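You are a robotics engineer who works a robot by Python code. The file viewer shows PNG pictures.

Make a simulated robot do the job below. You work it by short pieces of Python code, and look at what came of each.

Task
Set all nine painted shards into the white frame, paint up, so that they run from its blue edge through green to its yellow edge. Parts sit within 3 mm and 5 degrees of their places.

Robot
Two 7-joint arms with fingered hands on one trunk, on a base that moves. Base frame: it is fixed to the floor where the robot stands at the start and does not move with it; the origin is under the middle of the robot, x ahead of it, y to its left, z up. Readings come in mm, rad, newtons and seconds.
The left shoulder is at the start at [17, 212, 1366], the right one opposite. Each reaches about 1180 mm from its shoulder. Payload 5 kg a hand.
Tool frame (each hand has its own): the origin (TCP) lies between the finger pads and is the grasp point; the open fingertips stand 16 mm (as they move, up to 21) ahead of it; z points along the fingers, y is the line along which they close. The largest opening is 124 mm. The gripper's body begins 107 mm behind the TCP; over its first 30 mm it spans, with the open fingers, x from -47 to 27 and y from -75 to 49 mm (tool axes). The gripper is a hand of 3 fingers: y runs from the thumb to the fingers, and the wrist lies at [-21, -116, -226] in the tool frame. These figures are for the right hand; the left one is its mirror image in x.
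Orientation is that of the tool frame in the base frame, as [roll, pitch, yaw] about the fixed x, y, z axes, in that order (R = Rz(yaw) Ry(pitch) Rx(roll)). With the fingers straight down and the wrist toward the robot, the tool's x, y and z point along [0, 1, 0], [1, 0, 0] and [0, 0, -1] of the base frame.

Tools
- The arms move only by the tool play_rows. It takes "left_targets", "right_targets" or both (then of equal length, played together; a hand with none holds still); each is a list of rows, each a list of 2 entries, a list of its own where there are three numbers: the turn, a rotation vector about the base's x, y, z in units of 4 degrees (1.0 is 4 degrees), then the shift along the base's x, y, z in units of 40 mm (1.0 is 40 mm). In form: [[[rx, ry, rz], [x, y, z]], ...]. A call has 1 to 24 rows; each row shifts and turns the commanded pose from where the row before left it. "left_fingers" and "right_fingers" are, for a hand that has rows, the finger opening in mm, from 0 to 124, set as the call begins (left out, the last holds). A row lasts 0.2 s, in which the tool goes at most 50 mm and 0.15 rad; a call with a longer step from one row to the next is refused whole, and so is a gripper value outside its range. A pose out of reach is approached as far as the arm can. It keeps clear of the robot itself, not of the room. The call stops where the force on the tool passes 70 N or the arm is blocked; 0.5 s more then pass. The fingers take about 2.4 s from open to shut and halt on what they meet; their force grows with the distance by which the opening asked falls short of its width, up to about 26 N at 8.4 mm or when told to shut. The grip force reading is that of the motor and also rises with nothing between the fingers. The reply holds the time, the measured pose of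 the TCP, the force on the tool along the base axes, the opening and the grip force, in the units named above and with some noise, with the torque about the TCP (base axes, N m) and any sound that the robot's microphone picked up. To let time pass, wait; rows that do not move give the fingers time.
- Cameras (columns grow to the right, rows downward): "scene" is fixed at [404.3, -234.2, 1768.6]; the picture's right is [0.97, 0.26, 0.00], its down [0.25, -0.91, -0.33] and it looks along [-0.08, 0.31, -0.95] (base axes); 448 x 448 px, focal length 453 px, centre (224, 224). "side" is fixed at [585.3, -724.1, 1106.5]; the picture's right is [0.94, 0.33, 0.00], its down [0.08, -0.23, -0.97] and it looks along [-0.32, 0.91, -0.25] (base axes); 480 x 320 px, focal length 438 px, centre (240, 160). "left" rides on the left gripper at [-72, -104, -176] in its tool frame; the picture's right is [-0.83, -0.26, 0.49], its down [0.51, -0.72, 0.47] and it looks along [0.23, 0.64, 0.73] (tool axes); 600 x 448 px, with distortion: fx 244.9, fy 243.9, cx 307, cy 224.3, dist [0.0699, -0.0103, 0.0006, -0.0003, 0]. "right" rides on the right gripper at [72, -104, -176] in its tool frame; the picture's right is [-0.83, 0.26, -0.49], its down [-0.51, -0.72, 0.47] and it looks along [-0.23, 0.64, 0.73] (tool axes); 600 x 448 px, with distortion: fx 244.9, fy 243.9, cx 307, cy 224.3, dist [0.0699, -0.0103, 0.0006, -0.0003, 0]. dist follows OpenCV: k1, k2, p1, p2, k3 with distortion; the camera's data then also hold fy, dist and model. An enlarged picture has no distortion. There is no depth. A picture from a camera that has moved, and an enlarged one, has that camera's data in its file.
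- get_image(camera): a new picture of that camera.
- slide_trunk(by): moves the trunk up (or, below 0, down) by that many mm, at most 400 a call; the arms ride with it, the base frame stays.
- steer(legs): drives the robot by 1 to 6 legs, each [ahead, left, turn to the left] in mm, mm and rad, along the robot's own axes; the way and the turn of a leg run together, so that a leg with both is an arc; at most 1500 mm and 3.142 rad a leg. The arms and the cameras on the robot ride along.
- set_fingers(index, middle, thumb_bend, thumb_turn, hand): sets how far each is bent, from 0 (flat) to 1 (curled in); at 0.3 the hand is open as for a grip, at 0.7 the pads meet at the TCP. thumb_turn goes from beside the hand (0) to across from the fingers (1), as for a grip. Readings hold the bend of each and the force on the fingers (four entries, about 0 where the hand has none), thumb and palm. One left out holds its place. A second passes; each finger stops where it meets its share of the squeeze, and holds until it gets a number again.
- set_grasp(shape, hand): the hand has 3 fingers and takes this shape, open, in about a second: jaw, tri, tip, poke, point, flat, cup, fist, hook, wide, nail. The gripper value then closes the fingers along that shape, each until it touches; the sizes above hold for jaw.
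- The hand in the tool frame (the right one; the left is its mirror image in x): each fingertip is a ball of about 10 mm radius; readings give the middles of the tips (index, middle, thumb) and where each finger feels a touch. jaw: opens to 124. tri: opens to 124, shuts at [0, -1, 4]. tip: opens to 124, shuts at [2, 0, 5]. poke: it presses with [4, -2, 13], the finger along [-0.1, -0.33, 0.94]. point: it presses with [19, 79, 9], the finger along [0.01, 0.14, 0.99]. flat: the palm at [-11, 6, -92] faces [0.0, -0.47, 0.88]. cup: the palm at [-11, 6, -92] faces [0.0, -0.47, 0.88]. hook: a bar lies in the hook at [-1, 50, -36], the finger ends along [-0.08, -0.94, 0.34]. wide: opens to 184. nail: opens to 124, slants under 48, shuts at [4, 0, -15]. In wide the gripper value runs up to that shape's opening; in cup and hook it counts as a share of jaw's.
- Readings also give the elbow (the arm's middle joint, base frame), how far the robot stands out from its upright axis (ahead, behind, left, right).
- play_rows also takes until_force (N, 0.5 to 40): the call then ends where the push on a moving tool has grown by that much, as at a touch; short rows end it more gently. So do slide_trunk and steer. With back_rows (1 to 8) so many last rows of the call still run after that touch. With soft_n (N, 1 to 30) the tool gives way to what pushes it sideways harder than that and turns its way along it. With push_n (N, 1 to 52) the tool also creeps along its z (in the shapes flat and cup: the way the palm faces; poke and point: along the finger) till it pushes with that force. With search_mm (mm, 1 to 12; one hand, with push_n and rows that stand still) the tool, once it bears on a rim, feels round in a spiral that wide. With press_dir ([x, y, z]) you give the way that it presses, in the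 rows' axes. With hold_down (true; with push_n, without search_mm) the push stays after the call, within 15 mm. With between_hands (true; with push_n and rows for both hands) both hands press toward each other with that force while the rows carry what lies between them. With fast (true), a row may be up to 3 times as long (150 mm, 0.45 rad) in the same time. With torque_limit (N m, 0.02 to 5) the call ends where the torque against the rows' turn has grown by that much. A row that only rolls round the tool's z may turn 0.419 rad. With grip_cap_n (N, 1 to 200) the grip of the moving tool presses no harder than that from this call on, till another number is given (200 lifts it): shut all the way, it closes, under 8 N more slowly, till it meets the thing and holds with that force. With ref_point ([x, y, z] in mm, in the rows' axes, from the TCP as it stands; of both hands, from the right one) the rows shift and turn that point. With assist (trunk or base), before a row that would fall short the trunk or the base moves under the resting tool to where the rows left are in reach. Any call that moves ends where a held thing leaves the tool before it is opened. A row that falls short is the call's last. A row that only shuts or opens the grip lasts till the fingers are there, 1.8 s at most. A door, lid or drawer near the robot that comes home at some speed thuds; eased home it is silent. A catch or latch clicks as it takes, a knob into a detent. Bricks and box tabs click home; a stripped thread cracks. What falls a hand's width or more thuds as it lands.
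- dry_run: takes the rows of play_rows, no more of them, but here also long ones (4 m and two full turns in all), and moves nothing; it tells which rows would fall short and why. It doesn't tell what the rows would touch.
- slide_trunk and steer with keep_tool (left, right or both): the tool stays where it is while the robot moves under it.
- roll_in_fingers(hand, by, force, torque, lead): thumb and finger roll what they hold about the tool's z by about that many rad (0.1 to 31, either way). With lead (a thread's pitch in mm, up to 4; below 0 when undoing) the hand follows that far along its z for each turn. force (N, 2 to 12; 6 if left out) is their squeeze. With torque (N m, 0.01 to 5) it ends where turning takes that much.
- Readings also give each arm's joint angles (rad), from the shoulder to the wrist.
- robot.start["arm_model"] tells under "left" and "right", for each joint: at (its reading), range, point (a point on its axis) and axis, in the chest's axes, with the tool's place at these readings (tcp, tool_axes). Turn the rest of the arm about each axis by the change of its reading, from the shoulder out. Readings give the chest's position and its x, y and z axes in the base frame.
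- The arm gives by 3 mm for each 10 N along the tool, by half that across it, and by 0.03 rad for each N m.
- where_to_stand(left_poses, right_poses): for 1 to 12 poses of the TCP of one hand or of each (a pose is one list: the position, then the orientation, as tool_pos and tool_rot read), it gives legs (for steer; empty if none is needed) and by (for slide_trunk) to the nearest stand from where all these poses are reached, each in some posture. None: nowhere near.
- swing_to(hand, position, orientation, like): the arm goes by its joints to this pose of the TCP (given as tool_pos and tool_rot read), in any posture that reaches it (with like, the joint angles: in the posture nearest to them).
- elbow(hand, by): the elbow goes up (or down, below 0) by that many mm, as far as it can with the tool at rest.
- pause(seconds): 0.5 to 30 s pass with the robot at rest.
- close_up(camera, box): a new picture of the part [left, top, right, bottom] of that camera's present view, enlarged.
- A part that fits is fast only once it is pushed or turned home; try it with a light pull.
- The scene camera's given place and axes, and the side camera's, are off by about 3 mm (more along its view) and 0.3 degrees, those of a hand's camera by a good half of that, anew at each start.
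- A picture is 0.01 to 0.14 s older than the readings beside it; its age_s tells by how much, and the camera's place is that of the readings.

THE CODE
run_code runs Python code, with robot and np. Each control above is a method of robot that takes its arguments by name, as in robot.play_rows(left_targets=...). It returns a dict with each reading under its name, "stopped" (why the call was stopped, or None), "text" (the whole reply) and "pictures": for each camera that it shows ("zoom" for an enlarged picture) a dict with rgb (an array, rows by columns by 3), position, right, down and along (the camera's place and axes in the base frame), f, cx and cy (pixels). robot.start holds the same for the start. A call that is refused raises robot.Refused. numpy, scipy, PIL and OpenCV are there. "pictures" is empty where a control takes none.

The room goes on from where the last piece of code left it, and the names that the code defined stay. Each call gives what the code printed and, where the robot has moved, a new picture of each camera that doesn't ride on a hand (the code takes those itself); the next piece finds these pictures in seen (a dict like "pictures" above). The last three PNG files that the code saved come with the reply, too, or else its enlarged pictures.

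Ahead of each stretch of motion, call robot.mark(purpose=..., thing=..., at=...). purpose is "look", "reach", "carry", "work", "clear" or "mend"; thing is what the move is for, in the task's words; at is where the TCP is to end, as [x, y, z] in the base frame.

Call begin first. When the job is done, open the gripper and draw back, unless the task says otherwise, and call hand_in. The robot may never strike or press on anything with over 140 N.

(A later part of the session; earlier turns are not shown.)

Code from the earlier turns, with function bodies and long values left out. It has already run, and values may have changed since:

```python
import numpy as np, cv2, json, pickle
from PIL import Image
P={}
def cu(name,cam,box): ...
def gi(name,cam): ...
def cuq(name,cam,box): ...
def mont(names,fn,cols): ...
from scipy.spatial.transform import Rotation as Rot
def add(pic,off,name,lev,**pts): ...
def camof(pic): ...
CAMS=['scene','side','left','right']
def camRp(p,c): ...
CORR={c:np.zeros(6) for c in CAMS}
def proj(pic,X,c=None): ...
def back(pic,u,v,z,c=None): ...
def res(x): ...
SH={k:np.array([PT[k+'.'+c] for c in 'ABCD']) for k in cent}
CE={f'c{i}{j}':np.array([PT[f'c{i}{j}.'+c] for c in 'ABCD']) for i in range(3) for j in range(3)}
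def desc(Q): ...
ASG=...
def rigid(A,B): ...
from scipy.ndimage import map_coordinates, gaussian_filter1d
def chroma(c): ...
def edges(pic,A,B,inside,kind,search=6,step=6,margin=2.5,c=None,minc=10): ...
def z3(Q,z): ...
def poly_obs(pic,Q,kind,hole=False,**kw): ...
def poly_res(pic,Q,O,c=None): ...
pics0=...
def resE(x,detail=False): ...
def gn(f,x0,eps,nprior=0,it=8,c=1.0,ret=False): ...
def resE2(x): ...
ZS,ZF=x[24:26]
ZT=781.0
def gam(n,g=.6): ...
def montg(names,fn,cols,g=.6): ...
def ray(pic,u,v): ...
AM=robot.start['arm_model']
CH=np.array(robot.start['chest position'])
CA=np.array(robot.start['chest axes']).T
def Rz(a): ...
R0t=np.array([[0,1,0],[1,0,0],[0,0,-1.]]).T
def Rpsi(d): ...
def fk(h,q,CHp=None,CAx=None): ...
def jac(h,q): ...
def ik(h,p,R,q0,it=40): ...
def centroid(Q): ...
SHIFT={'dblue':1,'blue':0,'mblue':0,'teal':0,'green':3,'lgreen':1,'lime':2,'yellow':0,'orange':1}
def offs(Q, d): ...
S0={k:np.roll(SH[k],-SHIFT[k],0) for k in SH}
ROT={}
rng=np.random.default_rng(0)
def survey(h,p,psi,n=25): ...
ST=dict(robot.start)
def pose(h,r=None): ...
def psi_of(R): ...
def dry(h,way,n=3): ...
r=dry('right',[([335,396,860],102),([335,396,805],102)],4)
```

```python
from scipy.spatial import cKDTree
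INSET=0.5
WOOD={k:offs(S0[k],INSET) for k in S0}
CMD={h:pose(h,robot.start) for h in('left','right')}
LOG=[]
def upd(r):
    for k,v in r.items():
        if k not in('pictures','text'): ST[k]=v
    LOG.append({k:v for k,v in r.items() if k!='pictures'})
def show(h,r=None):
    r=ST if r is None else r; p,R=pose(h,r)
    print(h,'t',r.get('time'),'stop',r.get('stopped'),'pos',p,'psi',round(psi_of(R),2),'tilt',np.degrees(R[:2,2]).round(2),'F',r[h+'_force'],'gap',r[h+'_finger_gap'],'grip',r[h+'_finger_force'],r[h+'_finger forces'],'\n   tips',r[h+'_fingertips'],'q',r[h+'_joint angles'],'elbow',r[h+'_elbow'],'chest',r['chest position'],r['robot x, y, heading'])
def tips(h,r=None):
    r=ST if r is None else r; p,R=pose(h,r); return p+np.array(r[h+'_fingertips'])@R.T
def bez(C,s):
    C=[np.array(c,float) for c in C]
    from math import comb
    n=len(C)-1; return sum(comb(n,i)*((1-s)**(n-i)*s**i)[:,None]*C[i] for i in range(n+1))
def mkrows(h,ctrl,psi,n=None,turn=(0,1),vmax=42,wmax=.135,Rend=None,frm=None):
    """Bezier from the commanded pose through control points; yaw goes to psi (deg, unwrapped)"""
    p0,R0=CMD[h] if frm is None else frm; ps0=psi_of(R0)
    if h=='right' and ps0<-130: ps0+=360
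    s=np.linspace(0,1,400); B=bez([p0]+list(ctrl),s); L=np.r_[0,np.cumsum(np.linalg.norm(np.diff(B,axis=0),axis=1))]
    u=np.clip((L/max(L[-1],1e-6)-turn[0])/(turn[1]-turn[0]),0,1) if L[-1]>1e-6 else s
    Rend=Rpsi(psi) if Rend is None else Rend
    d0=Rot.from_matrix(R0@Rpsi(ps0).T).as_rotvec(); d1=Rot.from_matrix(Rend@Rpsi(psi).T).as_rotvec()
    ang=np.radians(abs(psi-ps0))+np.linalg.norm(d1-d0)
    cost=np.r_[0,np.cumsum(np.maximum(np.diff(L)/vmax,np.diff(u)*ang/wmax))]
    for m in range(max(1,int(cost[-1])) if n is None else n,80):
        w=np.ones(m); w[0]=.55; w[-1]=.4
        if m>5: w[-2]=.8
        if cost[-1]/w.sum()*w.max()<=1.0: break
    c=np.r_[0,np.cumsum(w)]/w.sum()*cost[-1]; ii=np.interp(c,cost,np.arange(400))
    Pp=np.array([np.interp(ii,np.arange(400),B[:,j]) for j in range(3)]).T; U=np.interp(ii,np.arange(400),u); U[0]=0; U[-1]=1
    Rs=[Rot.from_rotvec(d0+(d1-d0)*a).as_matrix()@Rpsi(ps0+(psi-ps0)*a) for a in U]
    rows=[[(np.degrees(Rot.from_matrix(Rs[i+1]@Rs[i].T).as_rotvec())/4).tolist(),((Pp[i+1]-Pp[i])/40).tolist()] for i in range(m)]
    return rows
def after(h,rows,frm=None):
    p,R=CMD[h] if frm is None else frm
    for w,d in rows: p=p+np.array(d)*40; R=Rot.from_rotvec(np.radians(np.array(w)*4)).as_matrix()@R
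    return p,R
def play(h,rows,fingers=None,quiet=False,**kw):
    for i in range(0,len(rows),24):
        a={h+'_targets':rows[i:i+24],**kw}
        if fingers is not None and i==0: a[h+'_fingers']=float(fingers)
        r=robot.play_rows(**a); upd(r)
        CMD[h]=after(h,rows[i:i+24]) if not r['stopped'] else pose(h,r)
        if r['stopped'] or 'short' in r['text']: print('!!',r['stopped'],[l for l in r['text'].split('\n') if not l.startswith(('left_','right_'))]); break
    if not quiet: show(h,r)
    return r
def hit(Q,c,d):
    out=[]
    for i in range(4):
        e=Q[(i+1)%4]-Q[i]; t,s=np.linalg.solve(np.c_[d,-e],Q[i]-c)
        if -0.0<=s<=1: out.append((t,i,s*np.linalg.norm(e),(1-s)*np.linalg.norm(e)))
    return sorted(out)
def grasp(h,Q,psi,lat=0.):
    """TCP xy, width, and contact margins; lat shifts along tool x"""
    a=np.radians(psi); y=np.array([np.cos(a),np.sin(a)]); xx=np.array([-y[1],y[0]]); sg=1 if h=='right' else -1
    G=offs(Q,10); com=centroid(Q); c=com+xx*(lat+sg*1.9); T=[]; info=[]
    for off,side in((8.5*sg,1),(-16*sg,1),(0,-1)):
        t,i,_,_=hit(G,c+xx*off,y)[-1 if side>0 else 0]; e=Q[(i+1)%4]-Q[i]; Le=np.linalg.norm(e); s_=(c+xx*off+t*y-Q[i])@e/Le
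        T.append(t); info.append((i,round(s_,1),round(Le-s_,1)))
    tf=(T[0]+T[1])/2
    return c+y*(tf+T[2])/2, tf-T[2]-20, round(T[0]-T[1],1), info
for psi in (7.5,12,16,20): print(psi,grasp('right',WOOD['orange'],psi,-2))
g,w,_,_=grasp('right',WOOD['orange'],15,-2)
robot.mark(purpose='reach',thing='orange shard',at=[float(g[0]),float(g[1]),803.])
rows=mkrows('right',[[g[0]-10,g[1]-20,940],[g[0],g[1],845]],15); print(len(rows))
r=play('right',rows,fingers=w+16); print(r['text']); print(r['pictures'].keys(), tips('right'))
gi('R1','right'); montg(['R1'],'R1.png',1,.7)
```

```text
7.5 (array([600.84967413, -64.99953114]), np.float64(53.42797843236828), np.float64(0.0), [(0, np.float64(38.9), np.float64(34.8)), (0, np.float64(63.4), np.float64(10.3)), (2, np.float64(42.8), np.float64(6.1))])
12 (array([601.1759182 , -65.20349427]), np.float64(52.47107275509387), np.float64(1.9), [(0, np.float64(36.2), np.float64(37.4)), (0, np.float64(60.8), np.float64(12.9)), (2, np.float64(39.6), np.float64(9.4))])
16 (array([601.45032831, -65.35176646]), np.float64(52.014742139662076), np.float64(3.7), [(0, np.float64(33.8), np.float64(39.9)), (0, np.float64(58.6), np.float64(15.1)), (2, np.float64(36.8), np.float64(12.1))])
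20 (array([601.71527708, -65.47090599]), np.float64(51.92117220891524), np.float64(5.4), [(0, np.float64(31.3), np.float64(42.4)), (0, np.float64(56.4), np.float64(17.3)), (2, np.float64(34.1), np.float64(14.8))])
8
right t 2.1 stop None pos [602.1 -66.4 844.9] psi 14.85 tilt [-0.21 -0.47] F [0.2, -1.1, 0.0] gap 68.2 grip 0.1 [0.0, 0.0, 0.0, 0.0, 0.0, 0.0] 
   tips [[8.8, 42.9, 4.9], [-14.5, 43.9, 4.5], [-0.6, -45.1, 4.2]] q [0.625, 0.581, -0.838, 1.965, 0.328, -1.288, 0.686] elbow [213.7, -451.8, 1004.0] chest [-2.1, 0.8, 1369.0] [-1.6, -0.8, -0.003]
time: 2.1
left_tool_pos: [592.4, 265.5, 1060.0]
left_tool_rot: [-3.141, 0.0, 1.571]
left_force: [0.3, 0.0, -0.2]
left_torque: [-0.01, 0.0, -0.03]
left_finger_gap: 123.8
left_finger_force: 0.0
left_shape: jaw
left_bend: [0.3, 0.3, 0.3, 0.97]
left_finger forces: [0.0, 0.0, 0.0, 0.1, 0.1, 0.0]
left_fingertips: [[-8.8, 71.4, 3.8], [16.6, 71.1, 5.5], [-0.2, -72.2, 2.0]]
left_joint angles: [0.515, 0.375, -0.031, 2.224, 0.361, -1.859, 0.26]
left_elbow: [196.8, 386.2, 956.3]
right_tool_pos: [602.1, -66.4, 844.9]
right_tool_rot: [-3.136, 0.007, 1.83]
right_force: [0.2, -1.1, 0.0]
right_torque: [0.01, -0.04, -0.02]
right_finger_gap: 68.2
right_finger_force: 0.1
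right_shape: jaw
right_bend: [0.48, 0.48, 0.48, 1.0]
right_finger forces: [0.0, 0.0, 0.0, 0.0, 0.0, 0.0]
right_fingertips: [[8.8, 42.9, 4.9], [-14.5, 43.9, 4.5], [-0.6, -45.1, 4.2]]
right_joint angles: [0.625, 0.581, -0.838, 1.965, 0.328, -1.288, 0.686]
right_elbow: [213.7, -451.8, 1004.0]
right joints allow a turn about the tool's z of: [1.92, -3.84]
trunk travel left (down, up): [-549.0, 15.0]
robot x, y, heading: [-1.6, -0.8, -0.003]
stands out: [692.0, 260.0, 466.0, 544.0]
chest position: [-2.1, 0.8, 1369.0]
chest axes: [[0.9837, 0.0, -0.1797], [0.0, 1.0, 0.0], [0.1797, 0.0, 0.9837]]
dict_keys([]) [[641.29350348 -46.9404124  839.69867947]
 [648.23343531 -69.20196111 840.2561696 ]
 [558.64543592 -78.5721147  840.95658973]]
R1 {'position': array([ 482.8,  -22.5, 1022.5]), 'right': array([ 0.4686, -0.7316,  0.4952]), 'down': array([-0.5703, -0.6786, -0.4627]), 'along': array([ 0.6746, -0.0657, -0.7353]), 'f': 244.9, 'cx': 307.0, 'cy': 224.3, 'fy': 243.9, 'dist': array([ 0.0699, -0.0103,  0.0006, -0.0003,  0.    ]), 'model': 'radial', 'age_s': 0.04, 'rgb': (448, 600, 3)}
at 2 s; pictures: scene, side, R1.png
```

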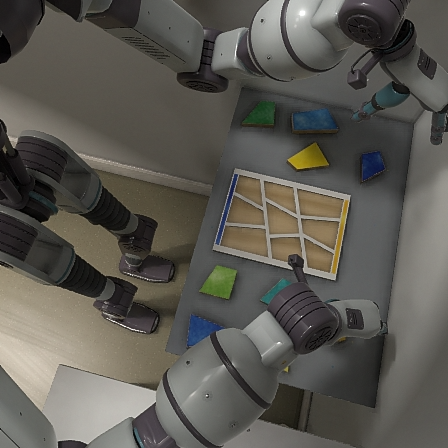

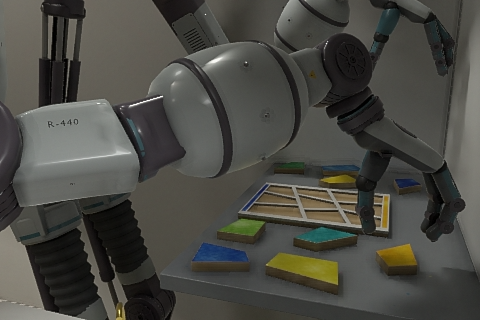

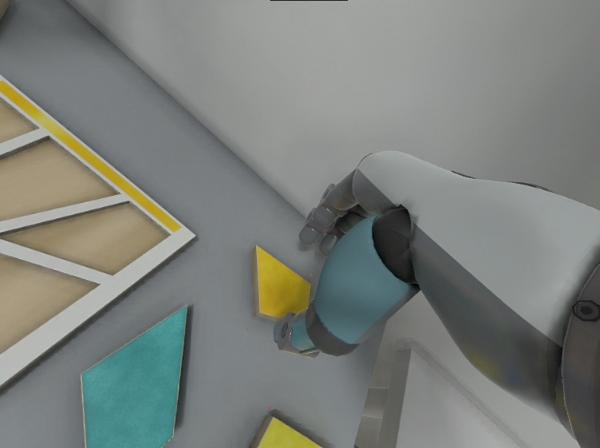

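```python
cuq('sd_p1','side',[330,100,480,290]); cuq('sd_p2','side',[400,180,480,250]); cuq('sd_p3','side',[330,185,410,255])
print({k:v for k,v in P['sd_p1'].items() if k!='rgb'},P['sd_p1']['rgb'].shape)
def overlay(n,h,xoff=-15,sc=2):
    im=cv2.resize(gam(n,.55),None,fx=sc,fy=sc,interpolation=cv2.INTER_CUBIC); p,R=pose(h)
    for y in range(-100,121,20):
        a=proj(n,p+np.array([[xoff,y,-160],[xoff,y,20]])@R.T)*sc; cv2.line(im,tuple(a[0].astype(int)),tuple(a[1].astype(int)),(255,255,0) if y%100==0 else (0,200,255),1)
    for z in range(-160,21,20):
        a=proj(n,p+np.array([[xoff,-100,z],[xoff,120,z]])@R.T)*sc; cv2.line(im,tuple(a[0].astype(int)),tuple(a[1].astype(int)),(255,255,0) if z%100==0 else (0,200,255),1)
    for t in tips(h):
        u=proj(n,t)[0]*sc; rad=10*P[n]['f']/((t-P[n]['position'])@P[n]['along'])*sc
        cv2.circle(im,tuple((u*16).astype(int)),int(rad*16),(255,0,0),1,cv2.LINE_AA,4)
    return im
Image.fromarray(overlay('sd_p1','right',sc=3)).save('o1.png'); Image.fromarray(np.hstack([overlay('sd_p3','right',0),overlay('sd_p2','right')])).save('o2.png')
```

```text
{'position': array([ 585.3, -724.1, 1106.5]), 'right': array([0.9424, 0.3346, 0.    ]), 'down': array([ 0.0828, -0.2333, -0.9689]), 'along': array([-0.3242,  0.913 , -0.2475]), 'f': 738.5, 'cx': 75.8, 'cy': 101.1, 'age_s': 0.071} (320, 480, 3)
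at 2 s; pictures: o1.png, o2.png
```

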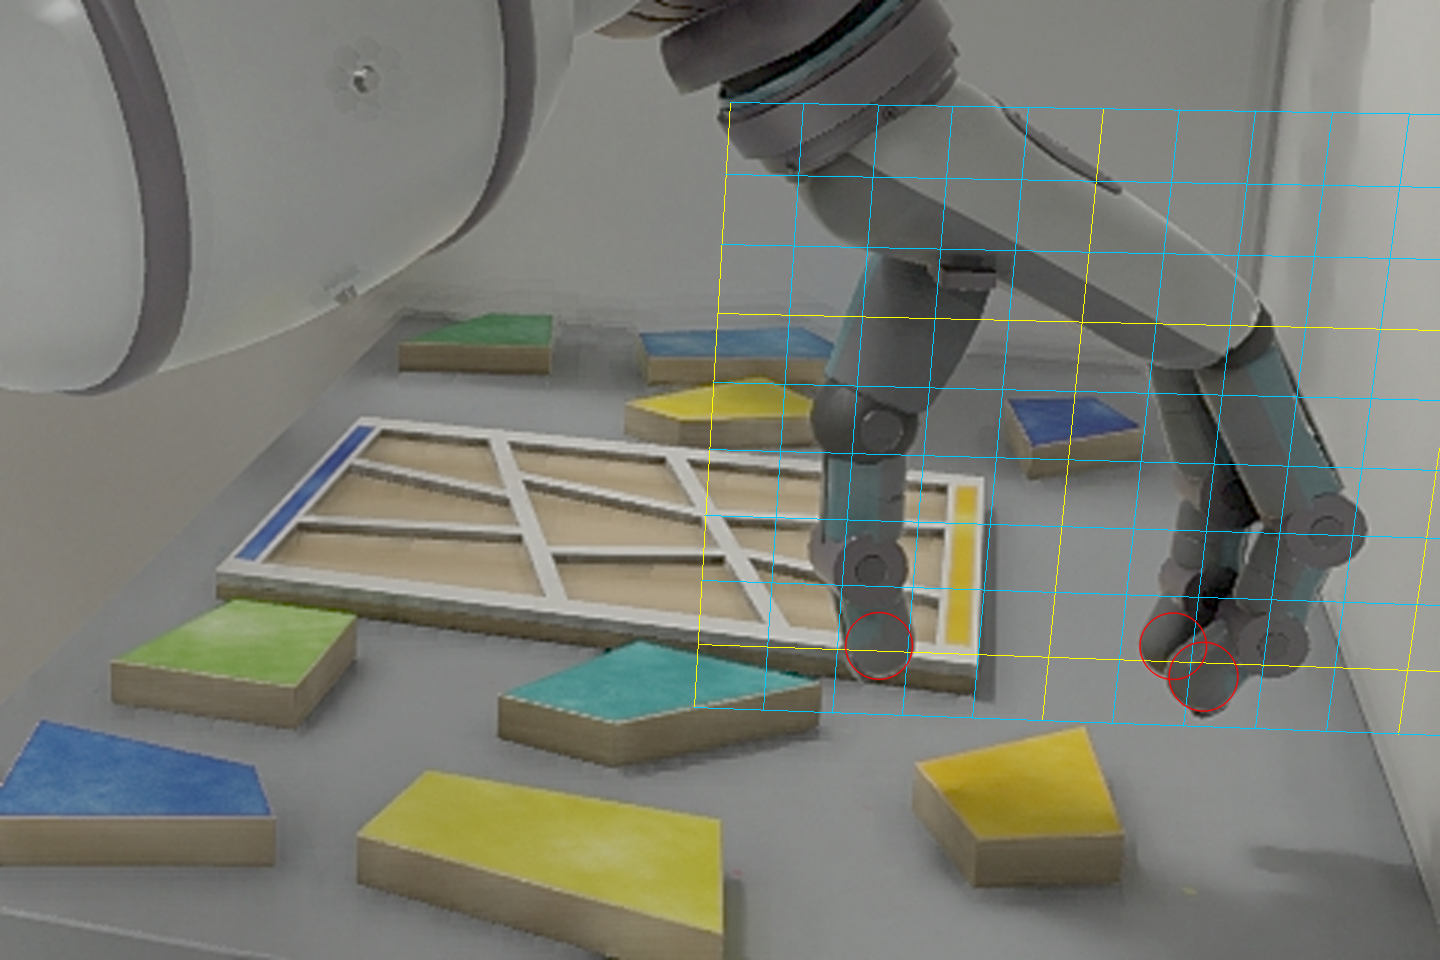

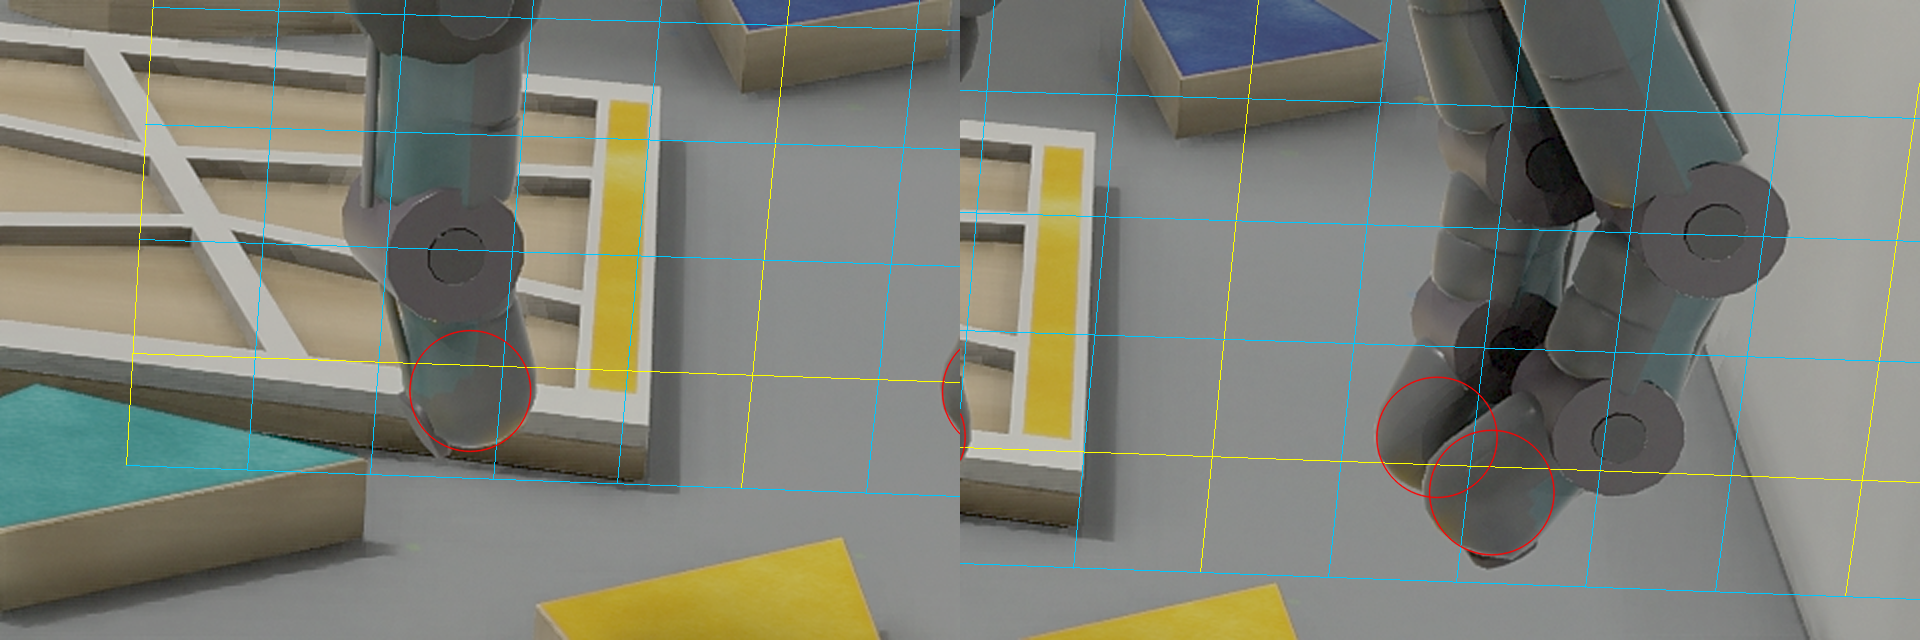

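```python
SIZE={'scene':(448,448),'side':(480,320),'left':(600,448),'right':(600,448)}
PRE={'scene':'sc','side':'sd','left':'L','right':'R'}
CNT=[10]
def shoot(cam,regions,zoom=5.0,pad=8,maxn=6):
    """full picture plus enlarged pictures that cover the given 3D point sets"""
    CNT[0]+=1; base=(PRE[cam]+'_%d' if cam in('scene','side') else PRE[cam]+'%d')%CNT[0]
    P[base]=robot.get_image(camera=cam)['pictures'][cam]; W,H=SIZE[cam]; out=[]
    for X in regions:
        R,t=camRp(P[base],CORR[cam]); X=np.asarray(X); X=X[(X-t)@R[:,2]>50]
        if len(X)==0: continue
        u=proj(base,X); lo=np.clip(u.min(0)-pad,0,[W,H]); hi=np.clip(u.max(0)+pad,0,[W,H])
        if (hi-lo).min()<12: continue
        bw,bh=W/zoom,H/zoom; nx,ny=[max(1,int(np.ceil(v-.35))) for v in (hi-lo)/[bw,bh]]
        while nx*ny>maxn:
            bw*=1.15;bh*=1.15; nx,ny=[max(1,int(np.ceil(v-.35))) for v in (hi-lo)/[bw,bh]]
        sw,sh=(hi-lo)/[nx,ny]; sc=max(1,sw/bw,sh/bh); bw*=sc; bh*=sc
        for i in range(nx):
            for j in range(ny):
                c=lo+[(i+.5)*sw,(j+.5)*sh]; c=np.clip(c,[bw/2,bh/2],[W-bw/2,H-bh/2])
                n=base+'_%d'%len(out); cuq(n,cam,[int(round(v)) for v in (c[0]-bw/2,c[1]-bh/2,c[0]+bw/2,c[1]+bh/2)]); out.append(n)
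    return base,out
b,ns=shoot('right',[z3(S0['orange'],ZS),z3(S0['teal'],ZS),z3(np.vstack([CE['c22'],CE['c21'],CE['c12']]),ZF)],zoom=4.5)
print(b,ns,[P[n]['position'] for n in [b]+ns],[P[n]['along'] for n in [b]+ns])
def statobs(ns,shards,search=8,c=None):
    E=[]
    for n in ns:
        for k,Q in shards.items():
            O=poly_obs(n,Q,k,search=search,c=c)
            if O: E.append((n,Q,O))
        for k in CE:
            Q=z3(CE[k],ZF); O=poly_obs(n,Q,'white',hole=(k!='out'),search=search,c=c)
            if O: E.append((n,Q,O))
    return E
def fitcam(ns,shards,c0,sig=(2,.4),searches=(14,4)):
    c=np.array(c0,float); sg=np.r_[[sig[0]]*3,[np.radians(sig[1])]*3]
    for s_ in searches:
        E=statobs(ns,shards,s_,c)
        if not E: return c,0,0
        f=lambda x:np.r_[np.concatenate([poly_res(n,Q,O,x) for n,Q,O in E]),(x-c0)/sg]
        c,r,C=gn(f,c,[1e-3]*3+[1e-6]*3,nprior=6,it=7,c=.6,ret=True)
    return c,len(r)-6,np.median(np.abs(r[:-6]))
NOW={k:z3(S0[k],ZS) for k in S0}
c,n_,m_=fitcam(ns,NOW,CORR['right']); print(c[:3].round(2),np.degrees(c[3:]).round(2),n_,m_)
for k in('orange','teal'):
    X=NOW[k].mean(0); R1_,t1=camRp(P[ns[0]],c); R2,t2=camRp(P[ns[0]],CORR['right']); print(k,'robot-frame minus model',(t2+R2@R1_.T@(X-t1)-X).round(2))
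montg(ns,'m.png',3,.8)
```

```text
R11 ['R11_0', 'R11_1', 'R11_2', 'R11_3', 'R11_4', 'R11_5'] [array([ 482.8,  -22.5, 1022.5]), array([ 482.8,  -22.5, 1022.5]), array([ 482.8,  -22.5, 1022.5]), array([ 482.8,  -22.5, 1022.5]), array([ 482.8,  -22.5, 1022.5]), array([ 482.8,  -22.5, 1022.5]), array([ 482.8,  -22.5, 1022.5])] [array([ 0.6746, -0.0657, -0.7353]), array([ 0.6746, -0.0657, -0.7353]), array([ 0.6746, -0.0657, -0.7353]), array([ 0.6746, -0.0657, -0.7353]), array([ 0.6746, -0.0657, -0.7353]), array([ 0.6746, -0.0657, -0.7353]), array([ 0.6746, -0.0657, -0.7353])]
[-0.13 -0.46  1.89] [0.12 0.06 0.01] 2171 0.2291650803993064
orange robot-frame minus model [-1.66 -1.45  0.85]
teal robot-frame minus model [-1.67 -1.5   1.05]
at 2 s; pictures: m.png
```

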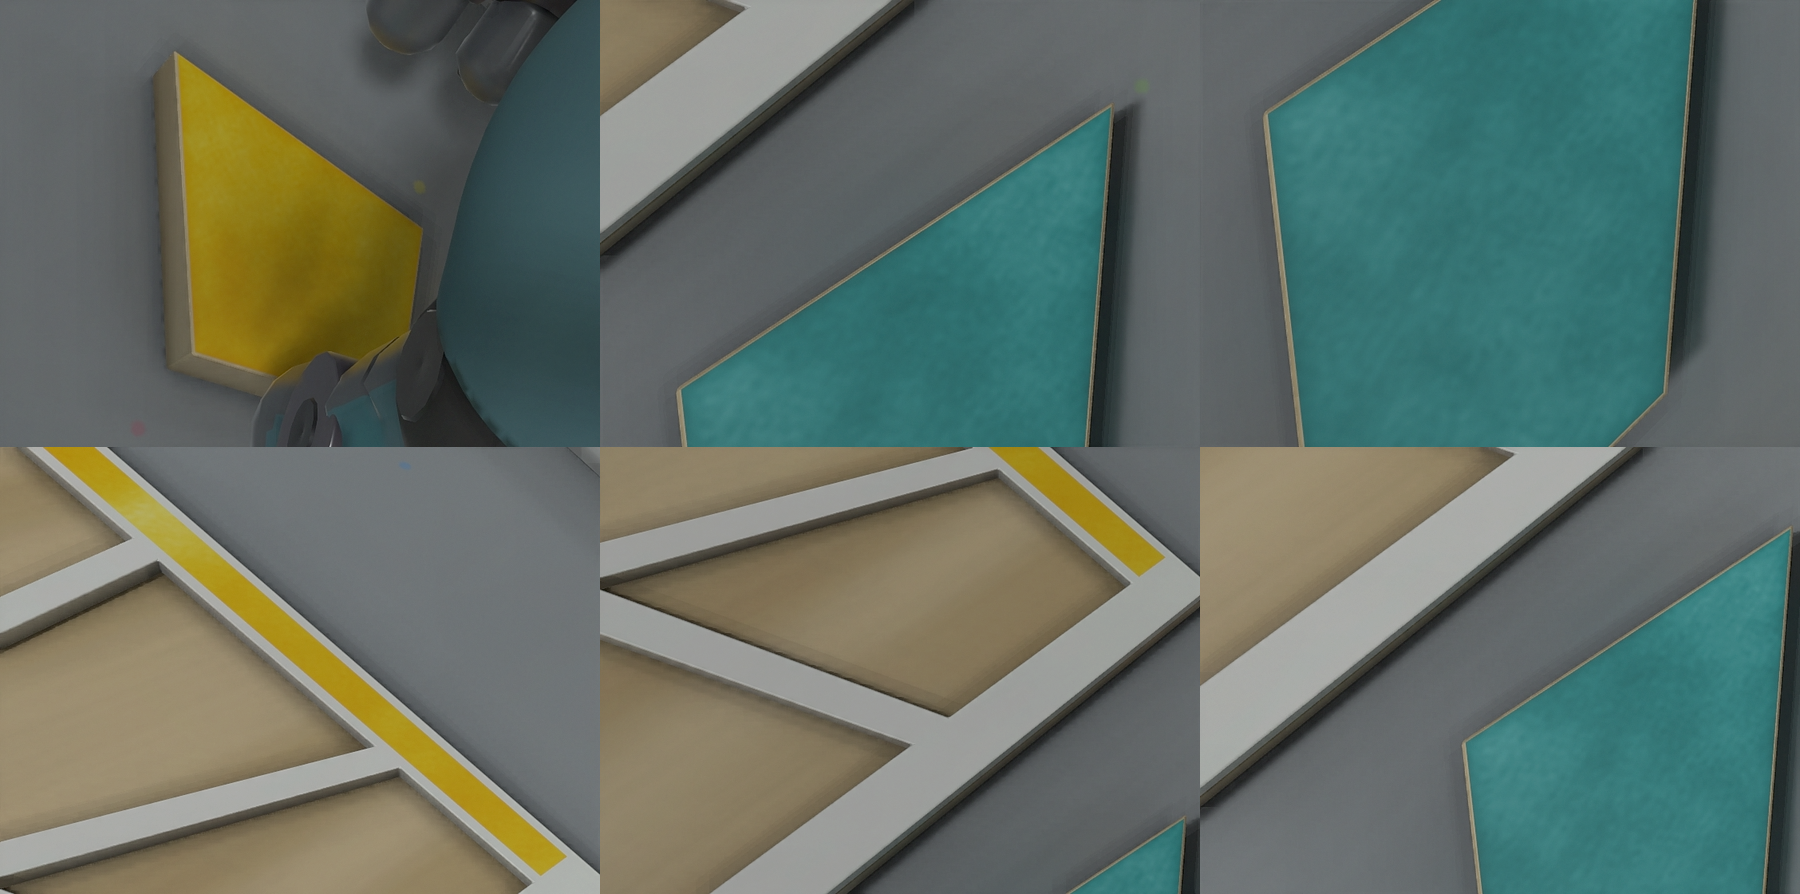

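```python
def dom(n): return n.split('_')[0] if n[0] in 'LR' else None
BO=[] # (pic,key,O)
for p in pics0:
    for k in S0:
        O=poly_obs(p,z3(S0[k],ZS),k,search=3)
        if O: BO.append((p,k,O))
    for k in CE:
        O=poly_obs(p,z3(CE[k],ZF),'white',hole=(k!='out'),search=3)
        if O: BO.append((p,k,O))
def addBO(ns,c,shards):
    for p in ns:
        for k in shards:
            O=poly_obs(p,z3(S0[k],ZS),k,search=3,c=c)
            if O: BO.append((p,k,O))
        for k in CE:
            O=poly_obs(p,z3(CE[k],ZF),'white',hole=(k!='out'),search=3,c=c)
            if O: BO.append((p,k,O))
addBO(ns,c,S0)
DELTA={}
def bundle(it=6):
    global ZS,ZF,ZT
    doms=sorted({dom(p) for p,_,_ in BO if dom(p)}); nd=len(doms); keys=list(S0)+list(CE)
    x=np.r_[np.concatenate([CORR[c] for c in CAMS]),np.concatenate([DELTA.get(d,np.zeros(6)) for d in doms]),ZS,ZF,np.concatenate([({**S0,**CE})[k].ravel() for k in keys])]
    o=24+6*nd; pri=np.zeros(len(x))
    for i,c in enumerate(CAMS):
        s=1 if c in('scene','side') else .6; pri[6*i:6*i+6]=1/(np.r_[2,2,4,[np.radians(.25)]*3]*s)**2
    pri[24:o]=np.tile(1/np.r_[[.25]*3,[np.radians(.05)]*3]**2,nd)
    e6=np.array([1e-3]*3+[1e-6]*3)
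    for k_ in range(it):
        H=np.diag(pri+1e-6); g=pri*x; allr=[]
        for p,k,O in BO:
            ic=6*CAMS.index(camof(p)); iq=o+2+8*keys.index(k); iz=o+(0 if k in S0 else 1); d=dom(p); idd=24+6*doms.index(d) if d else None
            c=x[ic:ic+6]+(x[idd:idd+6] if d else 0); v=np.r_[c,x[iz],x[iq:iq+8]]; ee=np.r_[e6,[1e-3]*9]
            f=lambda v:poly_res(p,z3(v[7:].reshape(4,2),v[6]),O,v[:6])
            r=f(v); J=np.array([(f(v+ee[i]*np.eye(15)[i])-r)/ee[i] for i in range(15)]).T
            idx=list(range(ic,ic+6))+[iz]+list(range(iq,iq+8))
            if d: idx+=list(range(idd,idd+6)); J=np.c_[J,J[:,:6]]
            w=.09/(1+(r/(2. if k_<2 else .6))**2); H[np.ix_(idx,idx)]+=J.T@(J*w[:,None]); g[idx]+=J.T@(w*r); allr.append(r)
        x=x-np.linalg.solve(H,g)
    sd=np.sqrt(np.diag(np.linalg.inv(H)))
    for i,c in enumerate(CAMS): CORR[c]=x[6*i:6*i+6].copy(); print(c,CORR[c][:3].round(2),np.degrees(CORR[c][3:]).round(2))
    for i,d in enumerate(doms): DELTA[d]=x[24+6*i:30+6*i].copy(); print(d,DELTA[d][:3].round(2),np.degrees(DELTA[d][3:]).round(2))
    ZT+=x[o]-ZS; ZS,ZF=x[o:o+2]; Q=x[o+2:].reshape(-1,4,2)
    print('Z',ZS.round(2),ZF.round(2),round(ZT,2),'sd',sd[o:o+4].round(2),'med',np.median(np.abs(np.concatenate(allr))).round(3),'shift',(Q[keys.index('c11')]-CE['c11']).mean(0).round(2))
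    for k,q in zip(keys,Q): (S0 if k in S0 else CE)[k]=q.copy()
    for k in S0: WOOD[k]=offs(S0[k],INSET)
bundle()
for k,c_ in ASG.items():
    best=min(np.arange(1,2,.02),key=lambda d:(lambda A:(lambda th,R,t:np.abs(A@R.T+t-CE[c_]).sum())(*rigid(A,CE[c_])))(offs(S0[k],d))); print(k,round(best,2),end='; ')
print(desc(CE['out']))
def profile(pic,A,B,dirv,ss,c=None):
    ts=np.linspace(.2,.8,40); out=[]
    for s_ in ss:
        u=proj(pic,A+ts[:,None]*(B-A)+s_*np.array(dirv),c)-.5
        out.append([map_coordinates(P[pic]['rgb'][...,j].astype(float),[u[:,1],u[:,0]],order=1).mean() for j in range(3)])
    return np.array(out)
c1=CORR['right']+DELTA['R11']
Q=z3(S0['teal'],ZS)
for i,pic in[(0,'R11_2'),(1,'R11_1')]:
    e=Q[(i+1)%4]-Q[i]; n=np.array([-e[1],e[0],0])/np.linalg.norm(e); ss=np.arange(-.6,1.6,.15)
    print(i,[(round(a,2),*b) for a,b in zip(ss.tolist(),profile(pic,Q[i]+.3*e,Q[i]+.8*e,n,ss,c1).round().astype(int).tolist())])
Q=z3(CE['c21'],ZF); ss=np.arange(-1,8,.4); print([(round(a,1),*b) for a,b in zip(ss.tolist(),profile('sd_f1',Q[0],Q[1],[0,0,-1],ss).round().astype(int).tolist())])
Q=z3(CE['out'],ZF); ss=np.arange(-1,15,.5); print([(round(a,1),*b) for a,b in zip(ss.tolist(),profile('sd_f1',Q[2],Q[2]+(Q[3]-Q[2])*.2,[0,0,-1],ss).round().astype(int).tolist())])
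Q=z3(offs(S0['blue'],.7),ZS); ss=np.arange(13,19,.4); print([(round(a,1),*b) for a,b in zip(ss.tolist(),profile('sd_blue',Q[2],Q[3],[0,0,-1],ss).round().astype(int).tolist())])
```

```text
scene [ 0.81 -0.26  2.8 ] [ 0.09  0.08 -0.25]
side [-0.54 -0.22  5.43] [-0.14 -0.2   0.16]
left [ 0.67 -0.64  0.76] [ 0.06  0.05 -0.08]
right [ 1.39 -0.01  1.12] [-0.03 -0.04 -0.1 ]
L0 [ 0.03 -0.03  0.01] [ 0.01  0.01 -0.01]
R0 [ 0.1   0.23 -0.14] [-0.05 -0.01 -0.05]
R11 [-0.04 -0.23  0.15] [0.05 0.01 0.04]
Z 797.98 794.66 782.58 sd [1.32 1.33 1.4  1.39] med 0.086 shift [-0.34 -1.9 ]
dblue 1.64; blue 1.5; mblue 1.52; teal 1.46; green 1.54; lgreen 1.36; lime 1.3; yellow 1.34; orange 1.34; (array([276.9, 207.1, 276.9, 207.2]), array([90., 90., 90., 90.]))
0 [(-0.6, 32, 83, 83), (-0.45, 31, 81, 81), (-0.3, 31, 78, 78), (-0.15, 32, 75, 74), (0.0, 60, 83, 74), (0.15, 119, 116, 95), (0.3, 115, 105, 79), (0.45, 114, 105, 84), (0.6, 69, 67, 59), (0.75, 56, 59, 59), (0.9, 57, 61, 62), (1.05, 57, 61, 63), (1.2, 57, 61, 63), (1.35, 57, 61, 63), (1.5, 56, 60, 61)]
1 [(-0.6, 31, 89, 89), (-0.45, 30, 88, 88), (-0.3, 32, 86, 85), (-0.15, 36, 81, 77), (0.0, 62, 89, 79), (0.15, 108, 115, 97), (0.3, 107, 102, 81), (0.45, 99, 92, 75), (0.6, 76, 73, 63), (0.75, 57, 58, 55), (0.9, 56, 60, 60), (1.05, 56, 60, 62), (1.2, 57, 61, 63), (1.35, 59, 63, 65), (1.5, 59, 64, 65)]
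[(-1.0, 147, 146, 137), (-0.6, 151, 150, 141), (-0.2, 142, 140, 131), (0.2, 70, 67, 58), (0.6, 45, 41, 32), (1.0, 45, 41, 33), (1.4, 45, 41, 32), (1.8, 43, 39, 31), (2.2, 42, 38, 30), (2.6, 41, 37, 29), (3.0, 39, 35, 27), (3.4, 37, 33, 25), (3.8, 36, 32, 23), (4.2, 37, 31, 20), (4.6, 57, 48, 33), (5.0, 83, 72, 52), (5.4, 87, 74, 52), (5.8, 92, 78, 54), (6.2, 96, 81, 56), (6.6, 100, 85, 59), (7.0, 106, 91, 64), (7.4, 110, 95, 67), (7.8, 114, 98, 70)]
[(-1.0, 147, 146, 137), (-0.5, 150, 149, 140), (0.0, 118, 118, 109), (0.5, 61, 60, 53), (1.0, 64, 63, 57), (1.5, 63, 63, 56), (2.0, 63, 62, 56), (2.5, 62, 61, 55), (3.0, 61, 61, 55), (3.5, 60, 59, 53), (4.0, 62, 61, 55), (4.5, 51, 49, 41), (5.0, 36, 31, 21), (5.5, 48, 41, 29), (6.0, 45, 39, 25), (6.5, 44, 37, 24), (7.0, 41, 35, 22), (7.5, 39, 32, 20), (8.0, 36, 30, 18), (8.5, 33, 27, 17), (9.0, 31, 25, 15), (9.5, 29, 23, 14), (10.0, 26, 21, 12), (10.5, 26, 21, 12), (11.0, 21, 17, 10), (11.5, 17, 15, 11), (12.0, 16, 16, 14), (12.5, 26, 27, 25), (13.0, 29, 29, 28), (13.5, 42, 43, 42), (14.0, 60, 61, 60), (14.5, 64, 66, 65)]
[(13.0, 51, 43, 29), (13.4, 49, 41, 27), (13.8, 47, 40, 26), (14.2, 45, 38, 25), (14.6, 44, 37, 24), (15.0, 43, 37, 24), (15.4, 38, 33, 24), (15.8, 35, 33, 28), (16.2, 38, 38, 37), (16.6, 41, 42, 42), (17.0, 42, 43, 43), (17.4, 46, 47, 46), (17.8, 48, 49, 48), (18.2, 49, 50, 49), (18.6, 52, 53, 52)]
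at 2 s; pictures: none, as the robot has not moved
```

```python
INSET=.6; TH=15.4; DEPTH=4.6
for k in S0: WOOD[k]=offs(S0[k],INSET)
NOW={k:z3(S0[k],ZS) for k in S0}
g,w,_,_=grasp('right',WOOD['orange'],15,-2)
err=pose('right')[0]-CMD['right'][0]; print(g,w,err)
tgt=np.r_[g,ZT+15+4.5]-err
robot.mark(purpose='reach',thing='orange shard',at=[float(v) for v in tgt])
r=play('right',mkrows('right',[tgt],15,vmax=22))
print(tips('right').round(1))
Z0=[[0,0,0],[0,0,0]]
if not r['stopped']:
    r=play('right',[Z0],fingers=0,grip_cap_n=6); print(r['text']); print(tips('right').round(1))
b,ns=shoot('right',[NOW['orange']],zoom=4); b2,ns2=shoot('side',[np.vstack([NOW['orange'],tips('right')])],zoom=5)
montg(ns+ns2,'m.png',2,.7)
```

```text
[600.59651562 -66.35518057] 52.02162595518698 [ 0.71720295 -1.08252926 -0.1       ]
right t 3.1 stop None pos [599.7 -67.7 801.2] psi 14.79 tilt [-0.2  -0.29] F [-0.6, 0.6, 0.5] gap 68.2 grip 0.1 [0.0, 0.0, 0.0, 0.1, 0.0, 0.1] 
   tips [[8.8, 42.9, 4.9], [-14.5, 43.9, 4.5], [-0.6, -45.1, 4.2]] q [0.585, 0.569, -0.85, 1.902, 0.286, -1.21, 0.684] elbow [201.0, -450.0, 990.2] chest [-2.1, 0.8, 1369.0] [-1.6, -0.8, -0.003]
[[638.9 -48.3 796.1]
 [645.8 -70.5 796.6]
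 [556.2 -79.8 797.2]]
right t 6.0 stop None pos [599.6 -67.5 801.4] psi 14.79 tilt [-0.2  -0.29] F [-0.2, 0.5, -0.7] gap 0.1 grip 6.3 [0.0, 0.0, 0.0, 0.0, 0.0, 0.0] 
   tips [[7.4, 6.2, 4.3], [-15.3, 4.6, 4.6], [0.0, -9.6, 3.4]] q [0.585, 0.569, -0.85, 1.904, 0.286, -1.21, 0.684] elbow [201.0, -450.0, 990.2] chest [-2.1, 0.8, 1369.0] [-1.6, -0.8, -0.003]
time: 6.0
left_tool_pos: [592.3, 265.5, 1059.7]
left_tool_rot: [-3.141, 0.0, 1.571]
left_force: [-0.3, -0.8, -0.6]
left_mean force: [0.13, 0.04, 0.07]
left_torque: [0.02, 0.0, 0.0]
left_finger_gap: 123.8
left_finger_force: 0.1
left_shape: jaw
left_bend: [0.3, 0.3, 0.3, 0.97]
left_finger forces: [0.1, 0.0, 0.0, 0.1, 0.1, 0.0]
left_fingertips: [[-8.8, 71.4, 3.8], [16.6, 71.1, 5.5], [-0.2, -72.2, 2.0]]
left_joint angles: [0.515, 0.375, -0.031, 2.224, 0.361, -1.859, 0.26]
left_elbow: [196.8, 386.2, 956.3]
right_tool_pos: [599.6, -67.5, 801.4]
right_tool_rot: [-3.137, 0.004, 1.829]
right_force: [-0.2, 0.5, -0.7]
right_mean force: [-0.12, 0.04, -0.14]
right_torque: [-0.02, 0.01, -0.02]
right_finger_gap: 0.1
right_finger_force: 6.3
right_shape: jaw
right_bend: [0.71, 0.71, 0.7, 1.0]
right_finger forces: [0.0, 0.0, 0.0, 0.0, 0.0, 0.0]
right_fingertips: [[7.4, 6.2, 4.3], [-15.3, 4.6, 4.6], [0.0, -9.6, 3.4]]
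right_joint angles: [0.585, 0.569, -0.85, 1.904, 0.286, -1.21, 0.684]
right_elbow: [201.0, -450.0, 990.2]
right joints allow a turn about the tool's z of: [2.094, -3.84]
trunk travel left (down, up): [-549.0, 15.0]
robot x, y, heading: [-1.6, -0.8, -0.003]
stands out: [689.0, 260.0, 466.0, 539.0]
chest position: [-2.1, 0.8, 1369.0]
chest axes: [[0.9837, 0.0, -0.1799], [0.0, 1.0, 0.0], [0.1799, 0.0, 0.9837]]
[[603.7 -58.8 797. ]
 [607.9 -81.1 796.8]
 [590.3 -70.  798. ]]
at 6 s; pictures: scene, side, m.png
```

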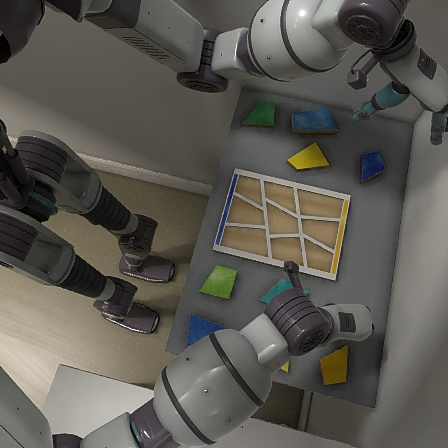

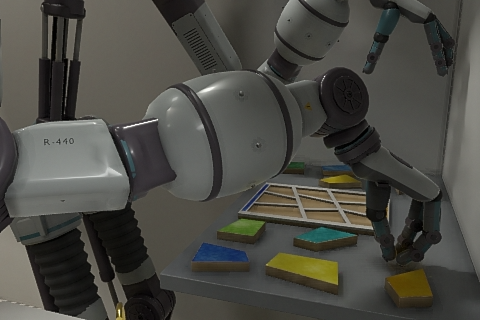

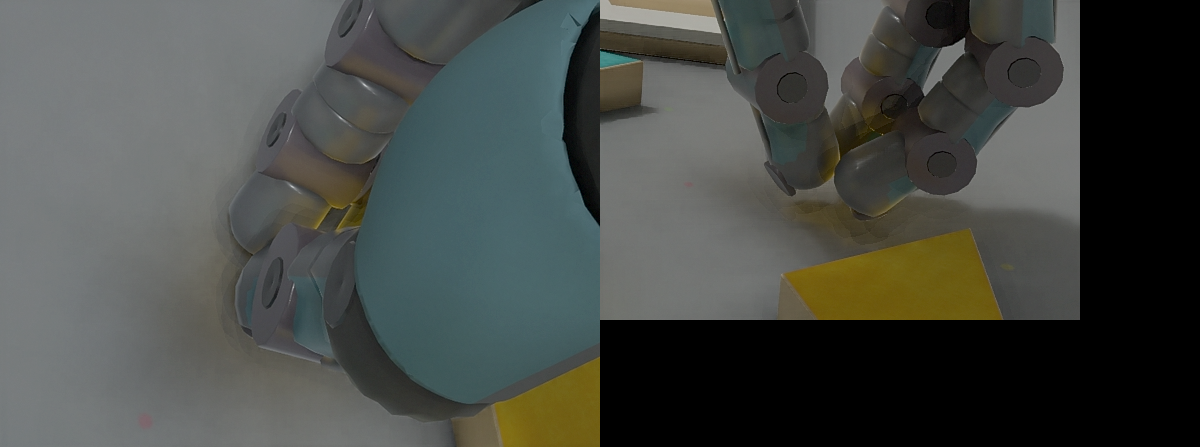

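```python
cuq('sc_o2','scene',[297,327,373,403]); cuq('sd_o2','side',[360,230,462,320])
montg(['sc_o2','sd_o2'],'m.png',2,.7)
for n in ['sc_o2','sd_o2']:
    im=P[n]['rgb'].astype(int); m=((im[...,0]-im[...,2]>70)&(im[...,2]<35)).astype(np.uint8); m=cv2.morphologyEx(m,cv2.MORPH_OPEN,np.ones((3,3)))
    cs,_=cv2.findContours(m,cv2.RETR_EXTERNAL,cv2.CHAIN_APPROX_NONE); c=max(cs,key=cv2.contourArea); ap=cv2.approxPolyDP(c,8,True)[:,0]
    print(n,[back(n,u+.5,v+.5,ZS)[:2].round(1).tolist() for u,v in ap])
print(S0['orange'].round(1))
print(LOG[-2]['text'])
```

```text
sc_o2 [[635.9, -99.4], [587.8, -141.5], [606.3, -185.1], [644.6, -168.9]]
sd_o2 [[588.7, -142.0], [606.3, -184.1], [643.8, -168.1], [641.1, -142.3], [636.0, -154.5], [641.0, -157.8], [632.0, -143.2], [620.3, -147.3], [618.5, -130.0], [622.3, -119.7], [617.4, -129.6], [613.8, -119.3]]
[[ 619.9  -16.9]
 [ 629.3  -88.2]
 [ 590.3 -105.2]
 [ 571.1  -61.4]]
time: 3.1
left_tool_pos: [592.3, 265.5, 1059.9]
left_tool_rot: [-3.141, 0.0, 1.571]
left_force: [0.0, 0.2, 0.7]
left_torque: [0.02, -0.01, -0.01]
left_finger_gap: 123.8
left_finger_force: 0.1
left_shape: jaw
left_bend: [0.3, 0.3, 0.3, 0.97]
left_finger forces: [0.1, 0.0, 0.0, 0.1, 0.0, 0.0]
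left_fingertips: [[-8.8, 71.4, 3.8], [16.6, 71.1, 5.5], [-0.2, -72.2, 2.0]]
left_joint angles: [0.515, 0.375, -0.031, 2.224, 0.363, -1.859, 0.26]
left_elbow: [196.8, 386.2, 956.3]
right_tool_pos: [599.7, -67.7, 801.2]
right_tool_rot: [-3.137, 0.004, 1.829]
right_force: [-0.6, 0.6, 0.5]
right_torque: [0.01, 0.04, 0.03]
right_finger_gap: 68.2
right_finger_force: 0.1
right_shape: jaw
right_bend: [0.48, 0.48, 0.48, 1.0]
right_finger forces: [0.0, 0.0, 0.0, 0.1, 0.0, 0.1]
right_fingertips: [[8.8, 42.9, 4.9], [-14.5, 43.9, 4.5], [-0.6, -45.1, 4.2]]
right_joint angles: [0.585, 0.569, -0.85, 1.902, 0.286, -1.21, 0.684]
right_elbow: [201.0, -450.0, 990.2]
right joints allow a turn about the tool's z of: [2.094, -3.84]
trunk travel left (down, up): [-549.0, 15.0]
robot x, y, heading: [-1.6, -0.8, -0.003]
stands out: [691.0, 260.0, 466.0, 539.0]
chest position: [-2.1, 0.8, 1369.0]
chest axes: [[0.9837, 0.0, -0.1799], [0.0, 1.0, 0.0], [0.1799, 0.0, 0.9837]]
at 6 s; pictures: m.png
```

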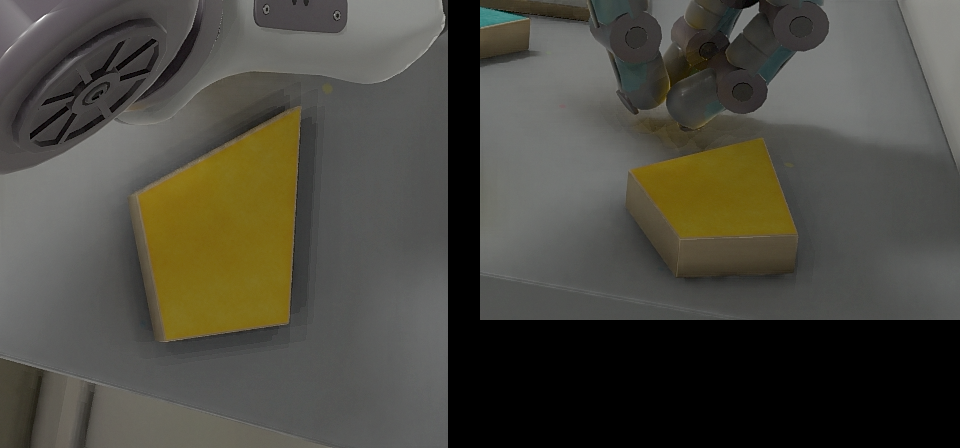

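```python
MOD={k:np.c_[S0[k]-centroid(S0[k]),np.zeros(4)] for k in S0}   # paint outline about its centroid
POSE={k:(np.r_[centroid(S0[k]),ZS],np.eye(3)) for k in S0}
def poly(k,ps=None):
    t,R=POSE[k] if ps is None else ps; return t+MOD[k]@R.T
def fitshard(k,pics,ps,cs={},sig=(20,20,.01,.001,.001,10),searches=(16,4),prior=None,verbose=True,wt={}):
    """pics: names; cs: per-picture camera corrections; sig: x,y,z mm and rx,ry,rz deg"""
    t0,R0=ps; x=np.zeros(6); sg=np.r_[sig[:3],np.radians(sig[3:])]
    mk=lambda x:(t0+x[:3],Rot.from_rotvec(x[3:]).as_matrix()@R0)
    for s_ in searches:
        E=[(n,poly_obs(n,poly(k,mk(x)),k,search=s_,c=cs.get(n))) for n in pics]; E=[e for e in E if e[1]]
        if not E: print(k,'not found'); return None
        f=lambda x:np.r_[np.concatenate([poly_res(n,poly(k,mk(x)),O,cs.get(n)) for n,O in E])*.25,x/sg]
        x,r,C=gn(f,x,[1e-3]*3+[1e-6]*3,nprior=6,it=8,c=.2,ret=True)
    if verbose:
        print(k,'d',x[:3].round(2),np.degrees(x[3:]).round(2),'sd',np.sqrt(np.diag(C))[:3].round(2),np.degrees(np.sqrt(np.diag(C))[3:]).round(2),'n',len(r)-6,'med',(np.median(np.abs(r[:-6]))*4).round(2))
        if verbose>1:
            for n,O in E: print('   ',n,[(o[0],len(o[1]),round(float(np.median(poly_res(n,poly(k,mk(x)),[o],cs.get(n)))),1)) for o in O])
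    return mk(x)
POSE['orange']=fitshard('orange',['sc_o2','sd_o2'],(POSE['orange'][0]+[16,-80,0],np.eye(3)),verbose=2)
def fitframe(pics,search=6):
    c0=np.r_[CE['out'].mean(0),ZF]; E=[]
    for n in pics:
        for k in CE:
            O=poly_obs(n,z3(CE[k],ZF),'white',hole=(k!='out'),search=search)
            if O: E.append((n,k,O))
    f=lambda x:np.concatenate([poly_res(n,(z3(CE[k],ZF)-c0)@Rz(x[2]).T+c0+[x[0],x[1],0],O) for n,k,O in E])
    x,r,C=gn(f,np.zeros(3),[1e-3,1e-3,1e-6],it=6,c=.6,ret=True); print('frame shift',x[:2].round(2),np.degrees(x[2]).round(3),'n',len(r),'med',np.median(np.abs(r)).round(2)); return x
b,ns=shoot('scene',[z3(CE['out'],ZF)],zoom=5); fitframe(ns)
for k in S0:
    if k!='orange':
        b,ns=shoot('side',[poly(k)]); b,n2=shoot('scene',[poly(k)]); fitshard(k,ns+n2,POSE[k],searches=(6,))
for psi in (7.5,10,12,15): print(psi,grasp('right',offs(poly('orange')[:,:2],INSET),psi,-2))
```

```text
orange d [ 0.15 -0.59  0.  ] [-0.   -0.   -0.61] sd [0.15 0.2  0.01] [0.   0.   0.35] n 181 med 0.09
    sc_o2 [(0, 35, -0.1), (1, 20, -0.1), (2, 24, -0.1), (3, 30, -0.1)]
    sd_o2 [(0, 17, -0.0), (1, 19, 0.1), (2, 14, 0.0), (3, 22, 0.0)]
frame shift [ 0.01 -0.  ] 0.003 n 1475 med 0.05
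green d [-0.01  0.   -0.  ] [-0.   -0.    0.01] sd [0.32 0.37 0.01] [0.   0.   0.61] n 111 med 0.07
mblue d [ 0.02  0.03 -0.  ] [-0.   -0.   -0.01] sd [0.36 0.28 0.01] [0.   0.   0.51] n 145 med 0.06
yellow d [-0.02  0.01 -0.  ] [ 0.   -0.   -0.04] sd [0.33 0.28 0.01] [0.   0.   0.57] n 152 med 0.05
dblue d [-0.01 -0.05  0.  ] [ 0.    0.   -0.02] sd [0.3  0.4  0.01] [0.  0.  0.7] n 72 med 0.04
lgreen d [-0.  0.  0.] [ 0. -0.  0.] sd [0.21 0.23 0.01] [0.   0.   0.48] n 178 med 0.05
teal d [0.09 0.01 0.  ] [-0.   -0.    0.11] sd [0.33 0.28 0.01] [0.   0.   0.45] n 154 med 0.18
blue d [ 0.02 -0.01  0.  ] [-0.   -0.    0.01] sd [0.22 0.21 0.01] [0.   0.   0.41] n 167 med 0.06
lime d [ 0.   -0.06 -0.  ] [-0.    0.    0.01] sd [0.22 0.22 0.01] [0.   0.   0.34] n 157 med 0.17
7.5 (array([ 616.2560704 , -146.62247716]), np.float64(53.2055585834363), np.float64(0.2), [(0, np.float64(38.5), np.float64(35.1)), (0, np.float64(63.0), np.float64(10.6)), (2, np.float64(42.3), np.float64(6.5))])
10 (array([ 616.43710524, -146.73966277]), np.float64(52.648151183921314), np.float64(1.3), [(0, np.float64(37.0), np.float64(36.5)), (0, np.float64(61.5), np.float64(12.0)), (2, np.float64(40.5), np.float64(8.3))])
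12 (array([ 616.57735751, -146.82435351]), np.float64(52.307778649114994), np.float64(2.2), [(0, np.float64(35.8), np.float64(37.7)), (0, np.float64(60.4), np.float64(13.1)), (2, np.float64(39.1), np.float64(9.7))])
15 (array([ 616.78166704, -146.93714286]), np.float64(51.96926140569187), np.float64(3.5), [(0, np.float64(34.0), np.float64(39.5)), (0, np.float64(58.7), np.float64(14.8)), (2, np.float64(37.1), np.float64(11.8))])
at 6 s; pictures: 112_zoom.png, 114_zoom.png, 116_zoom.png
```

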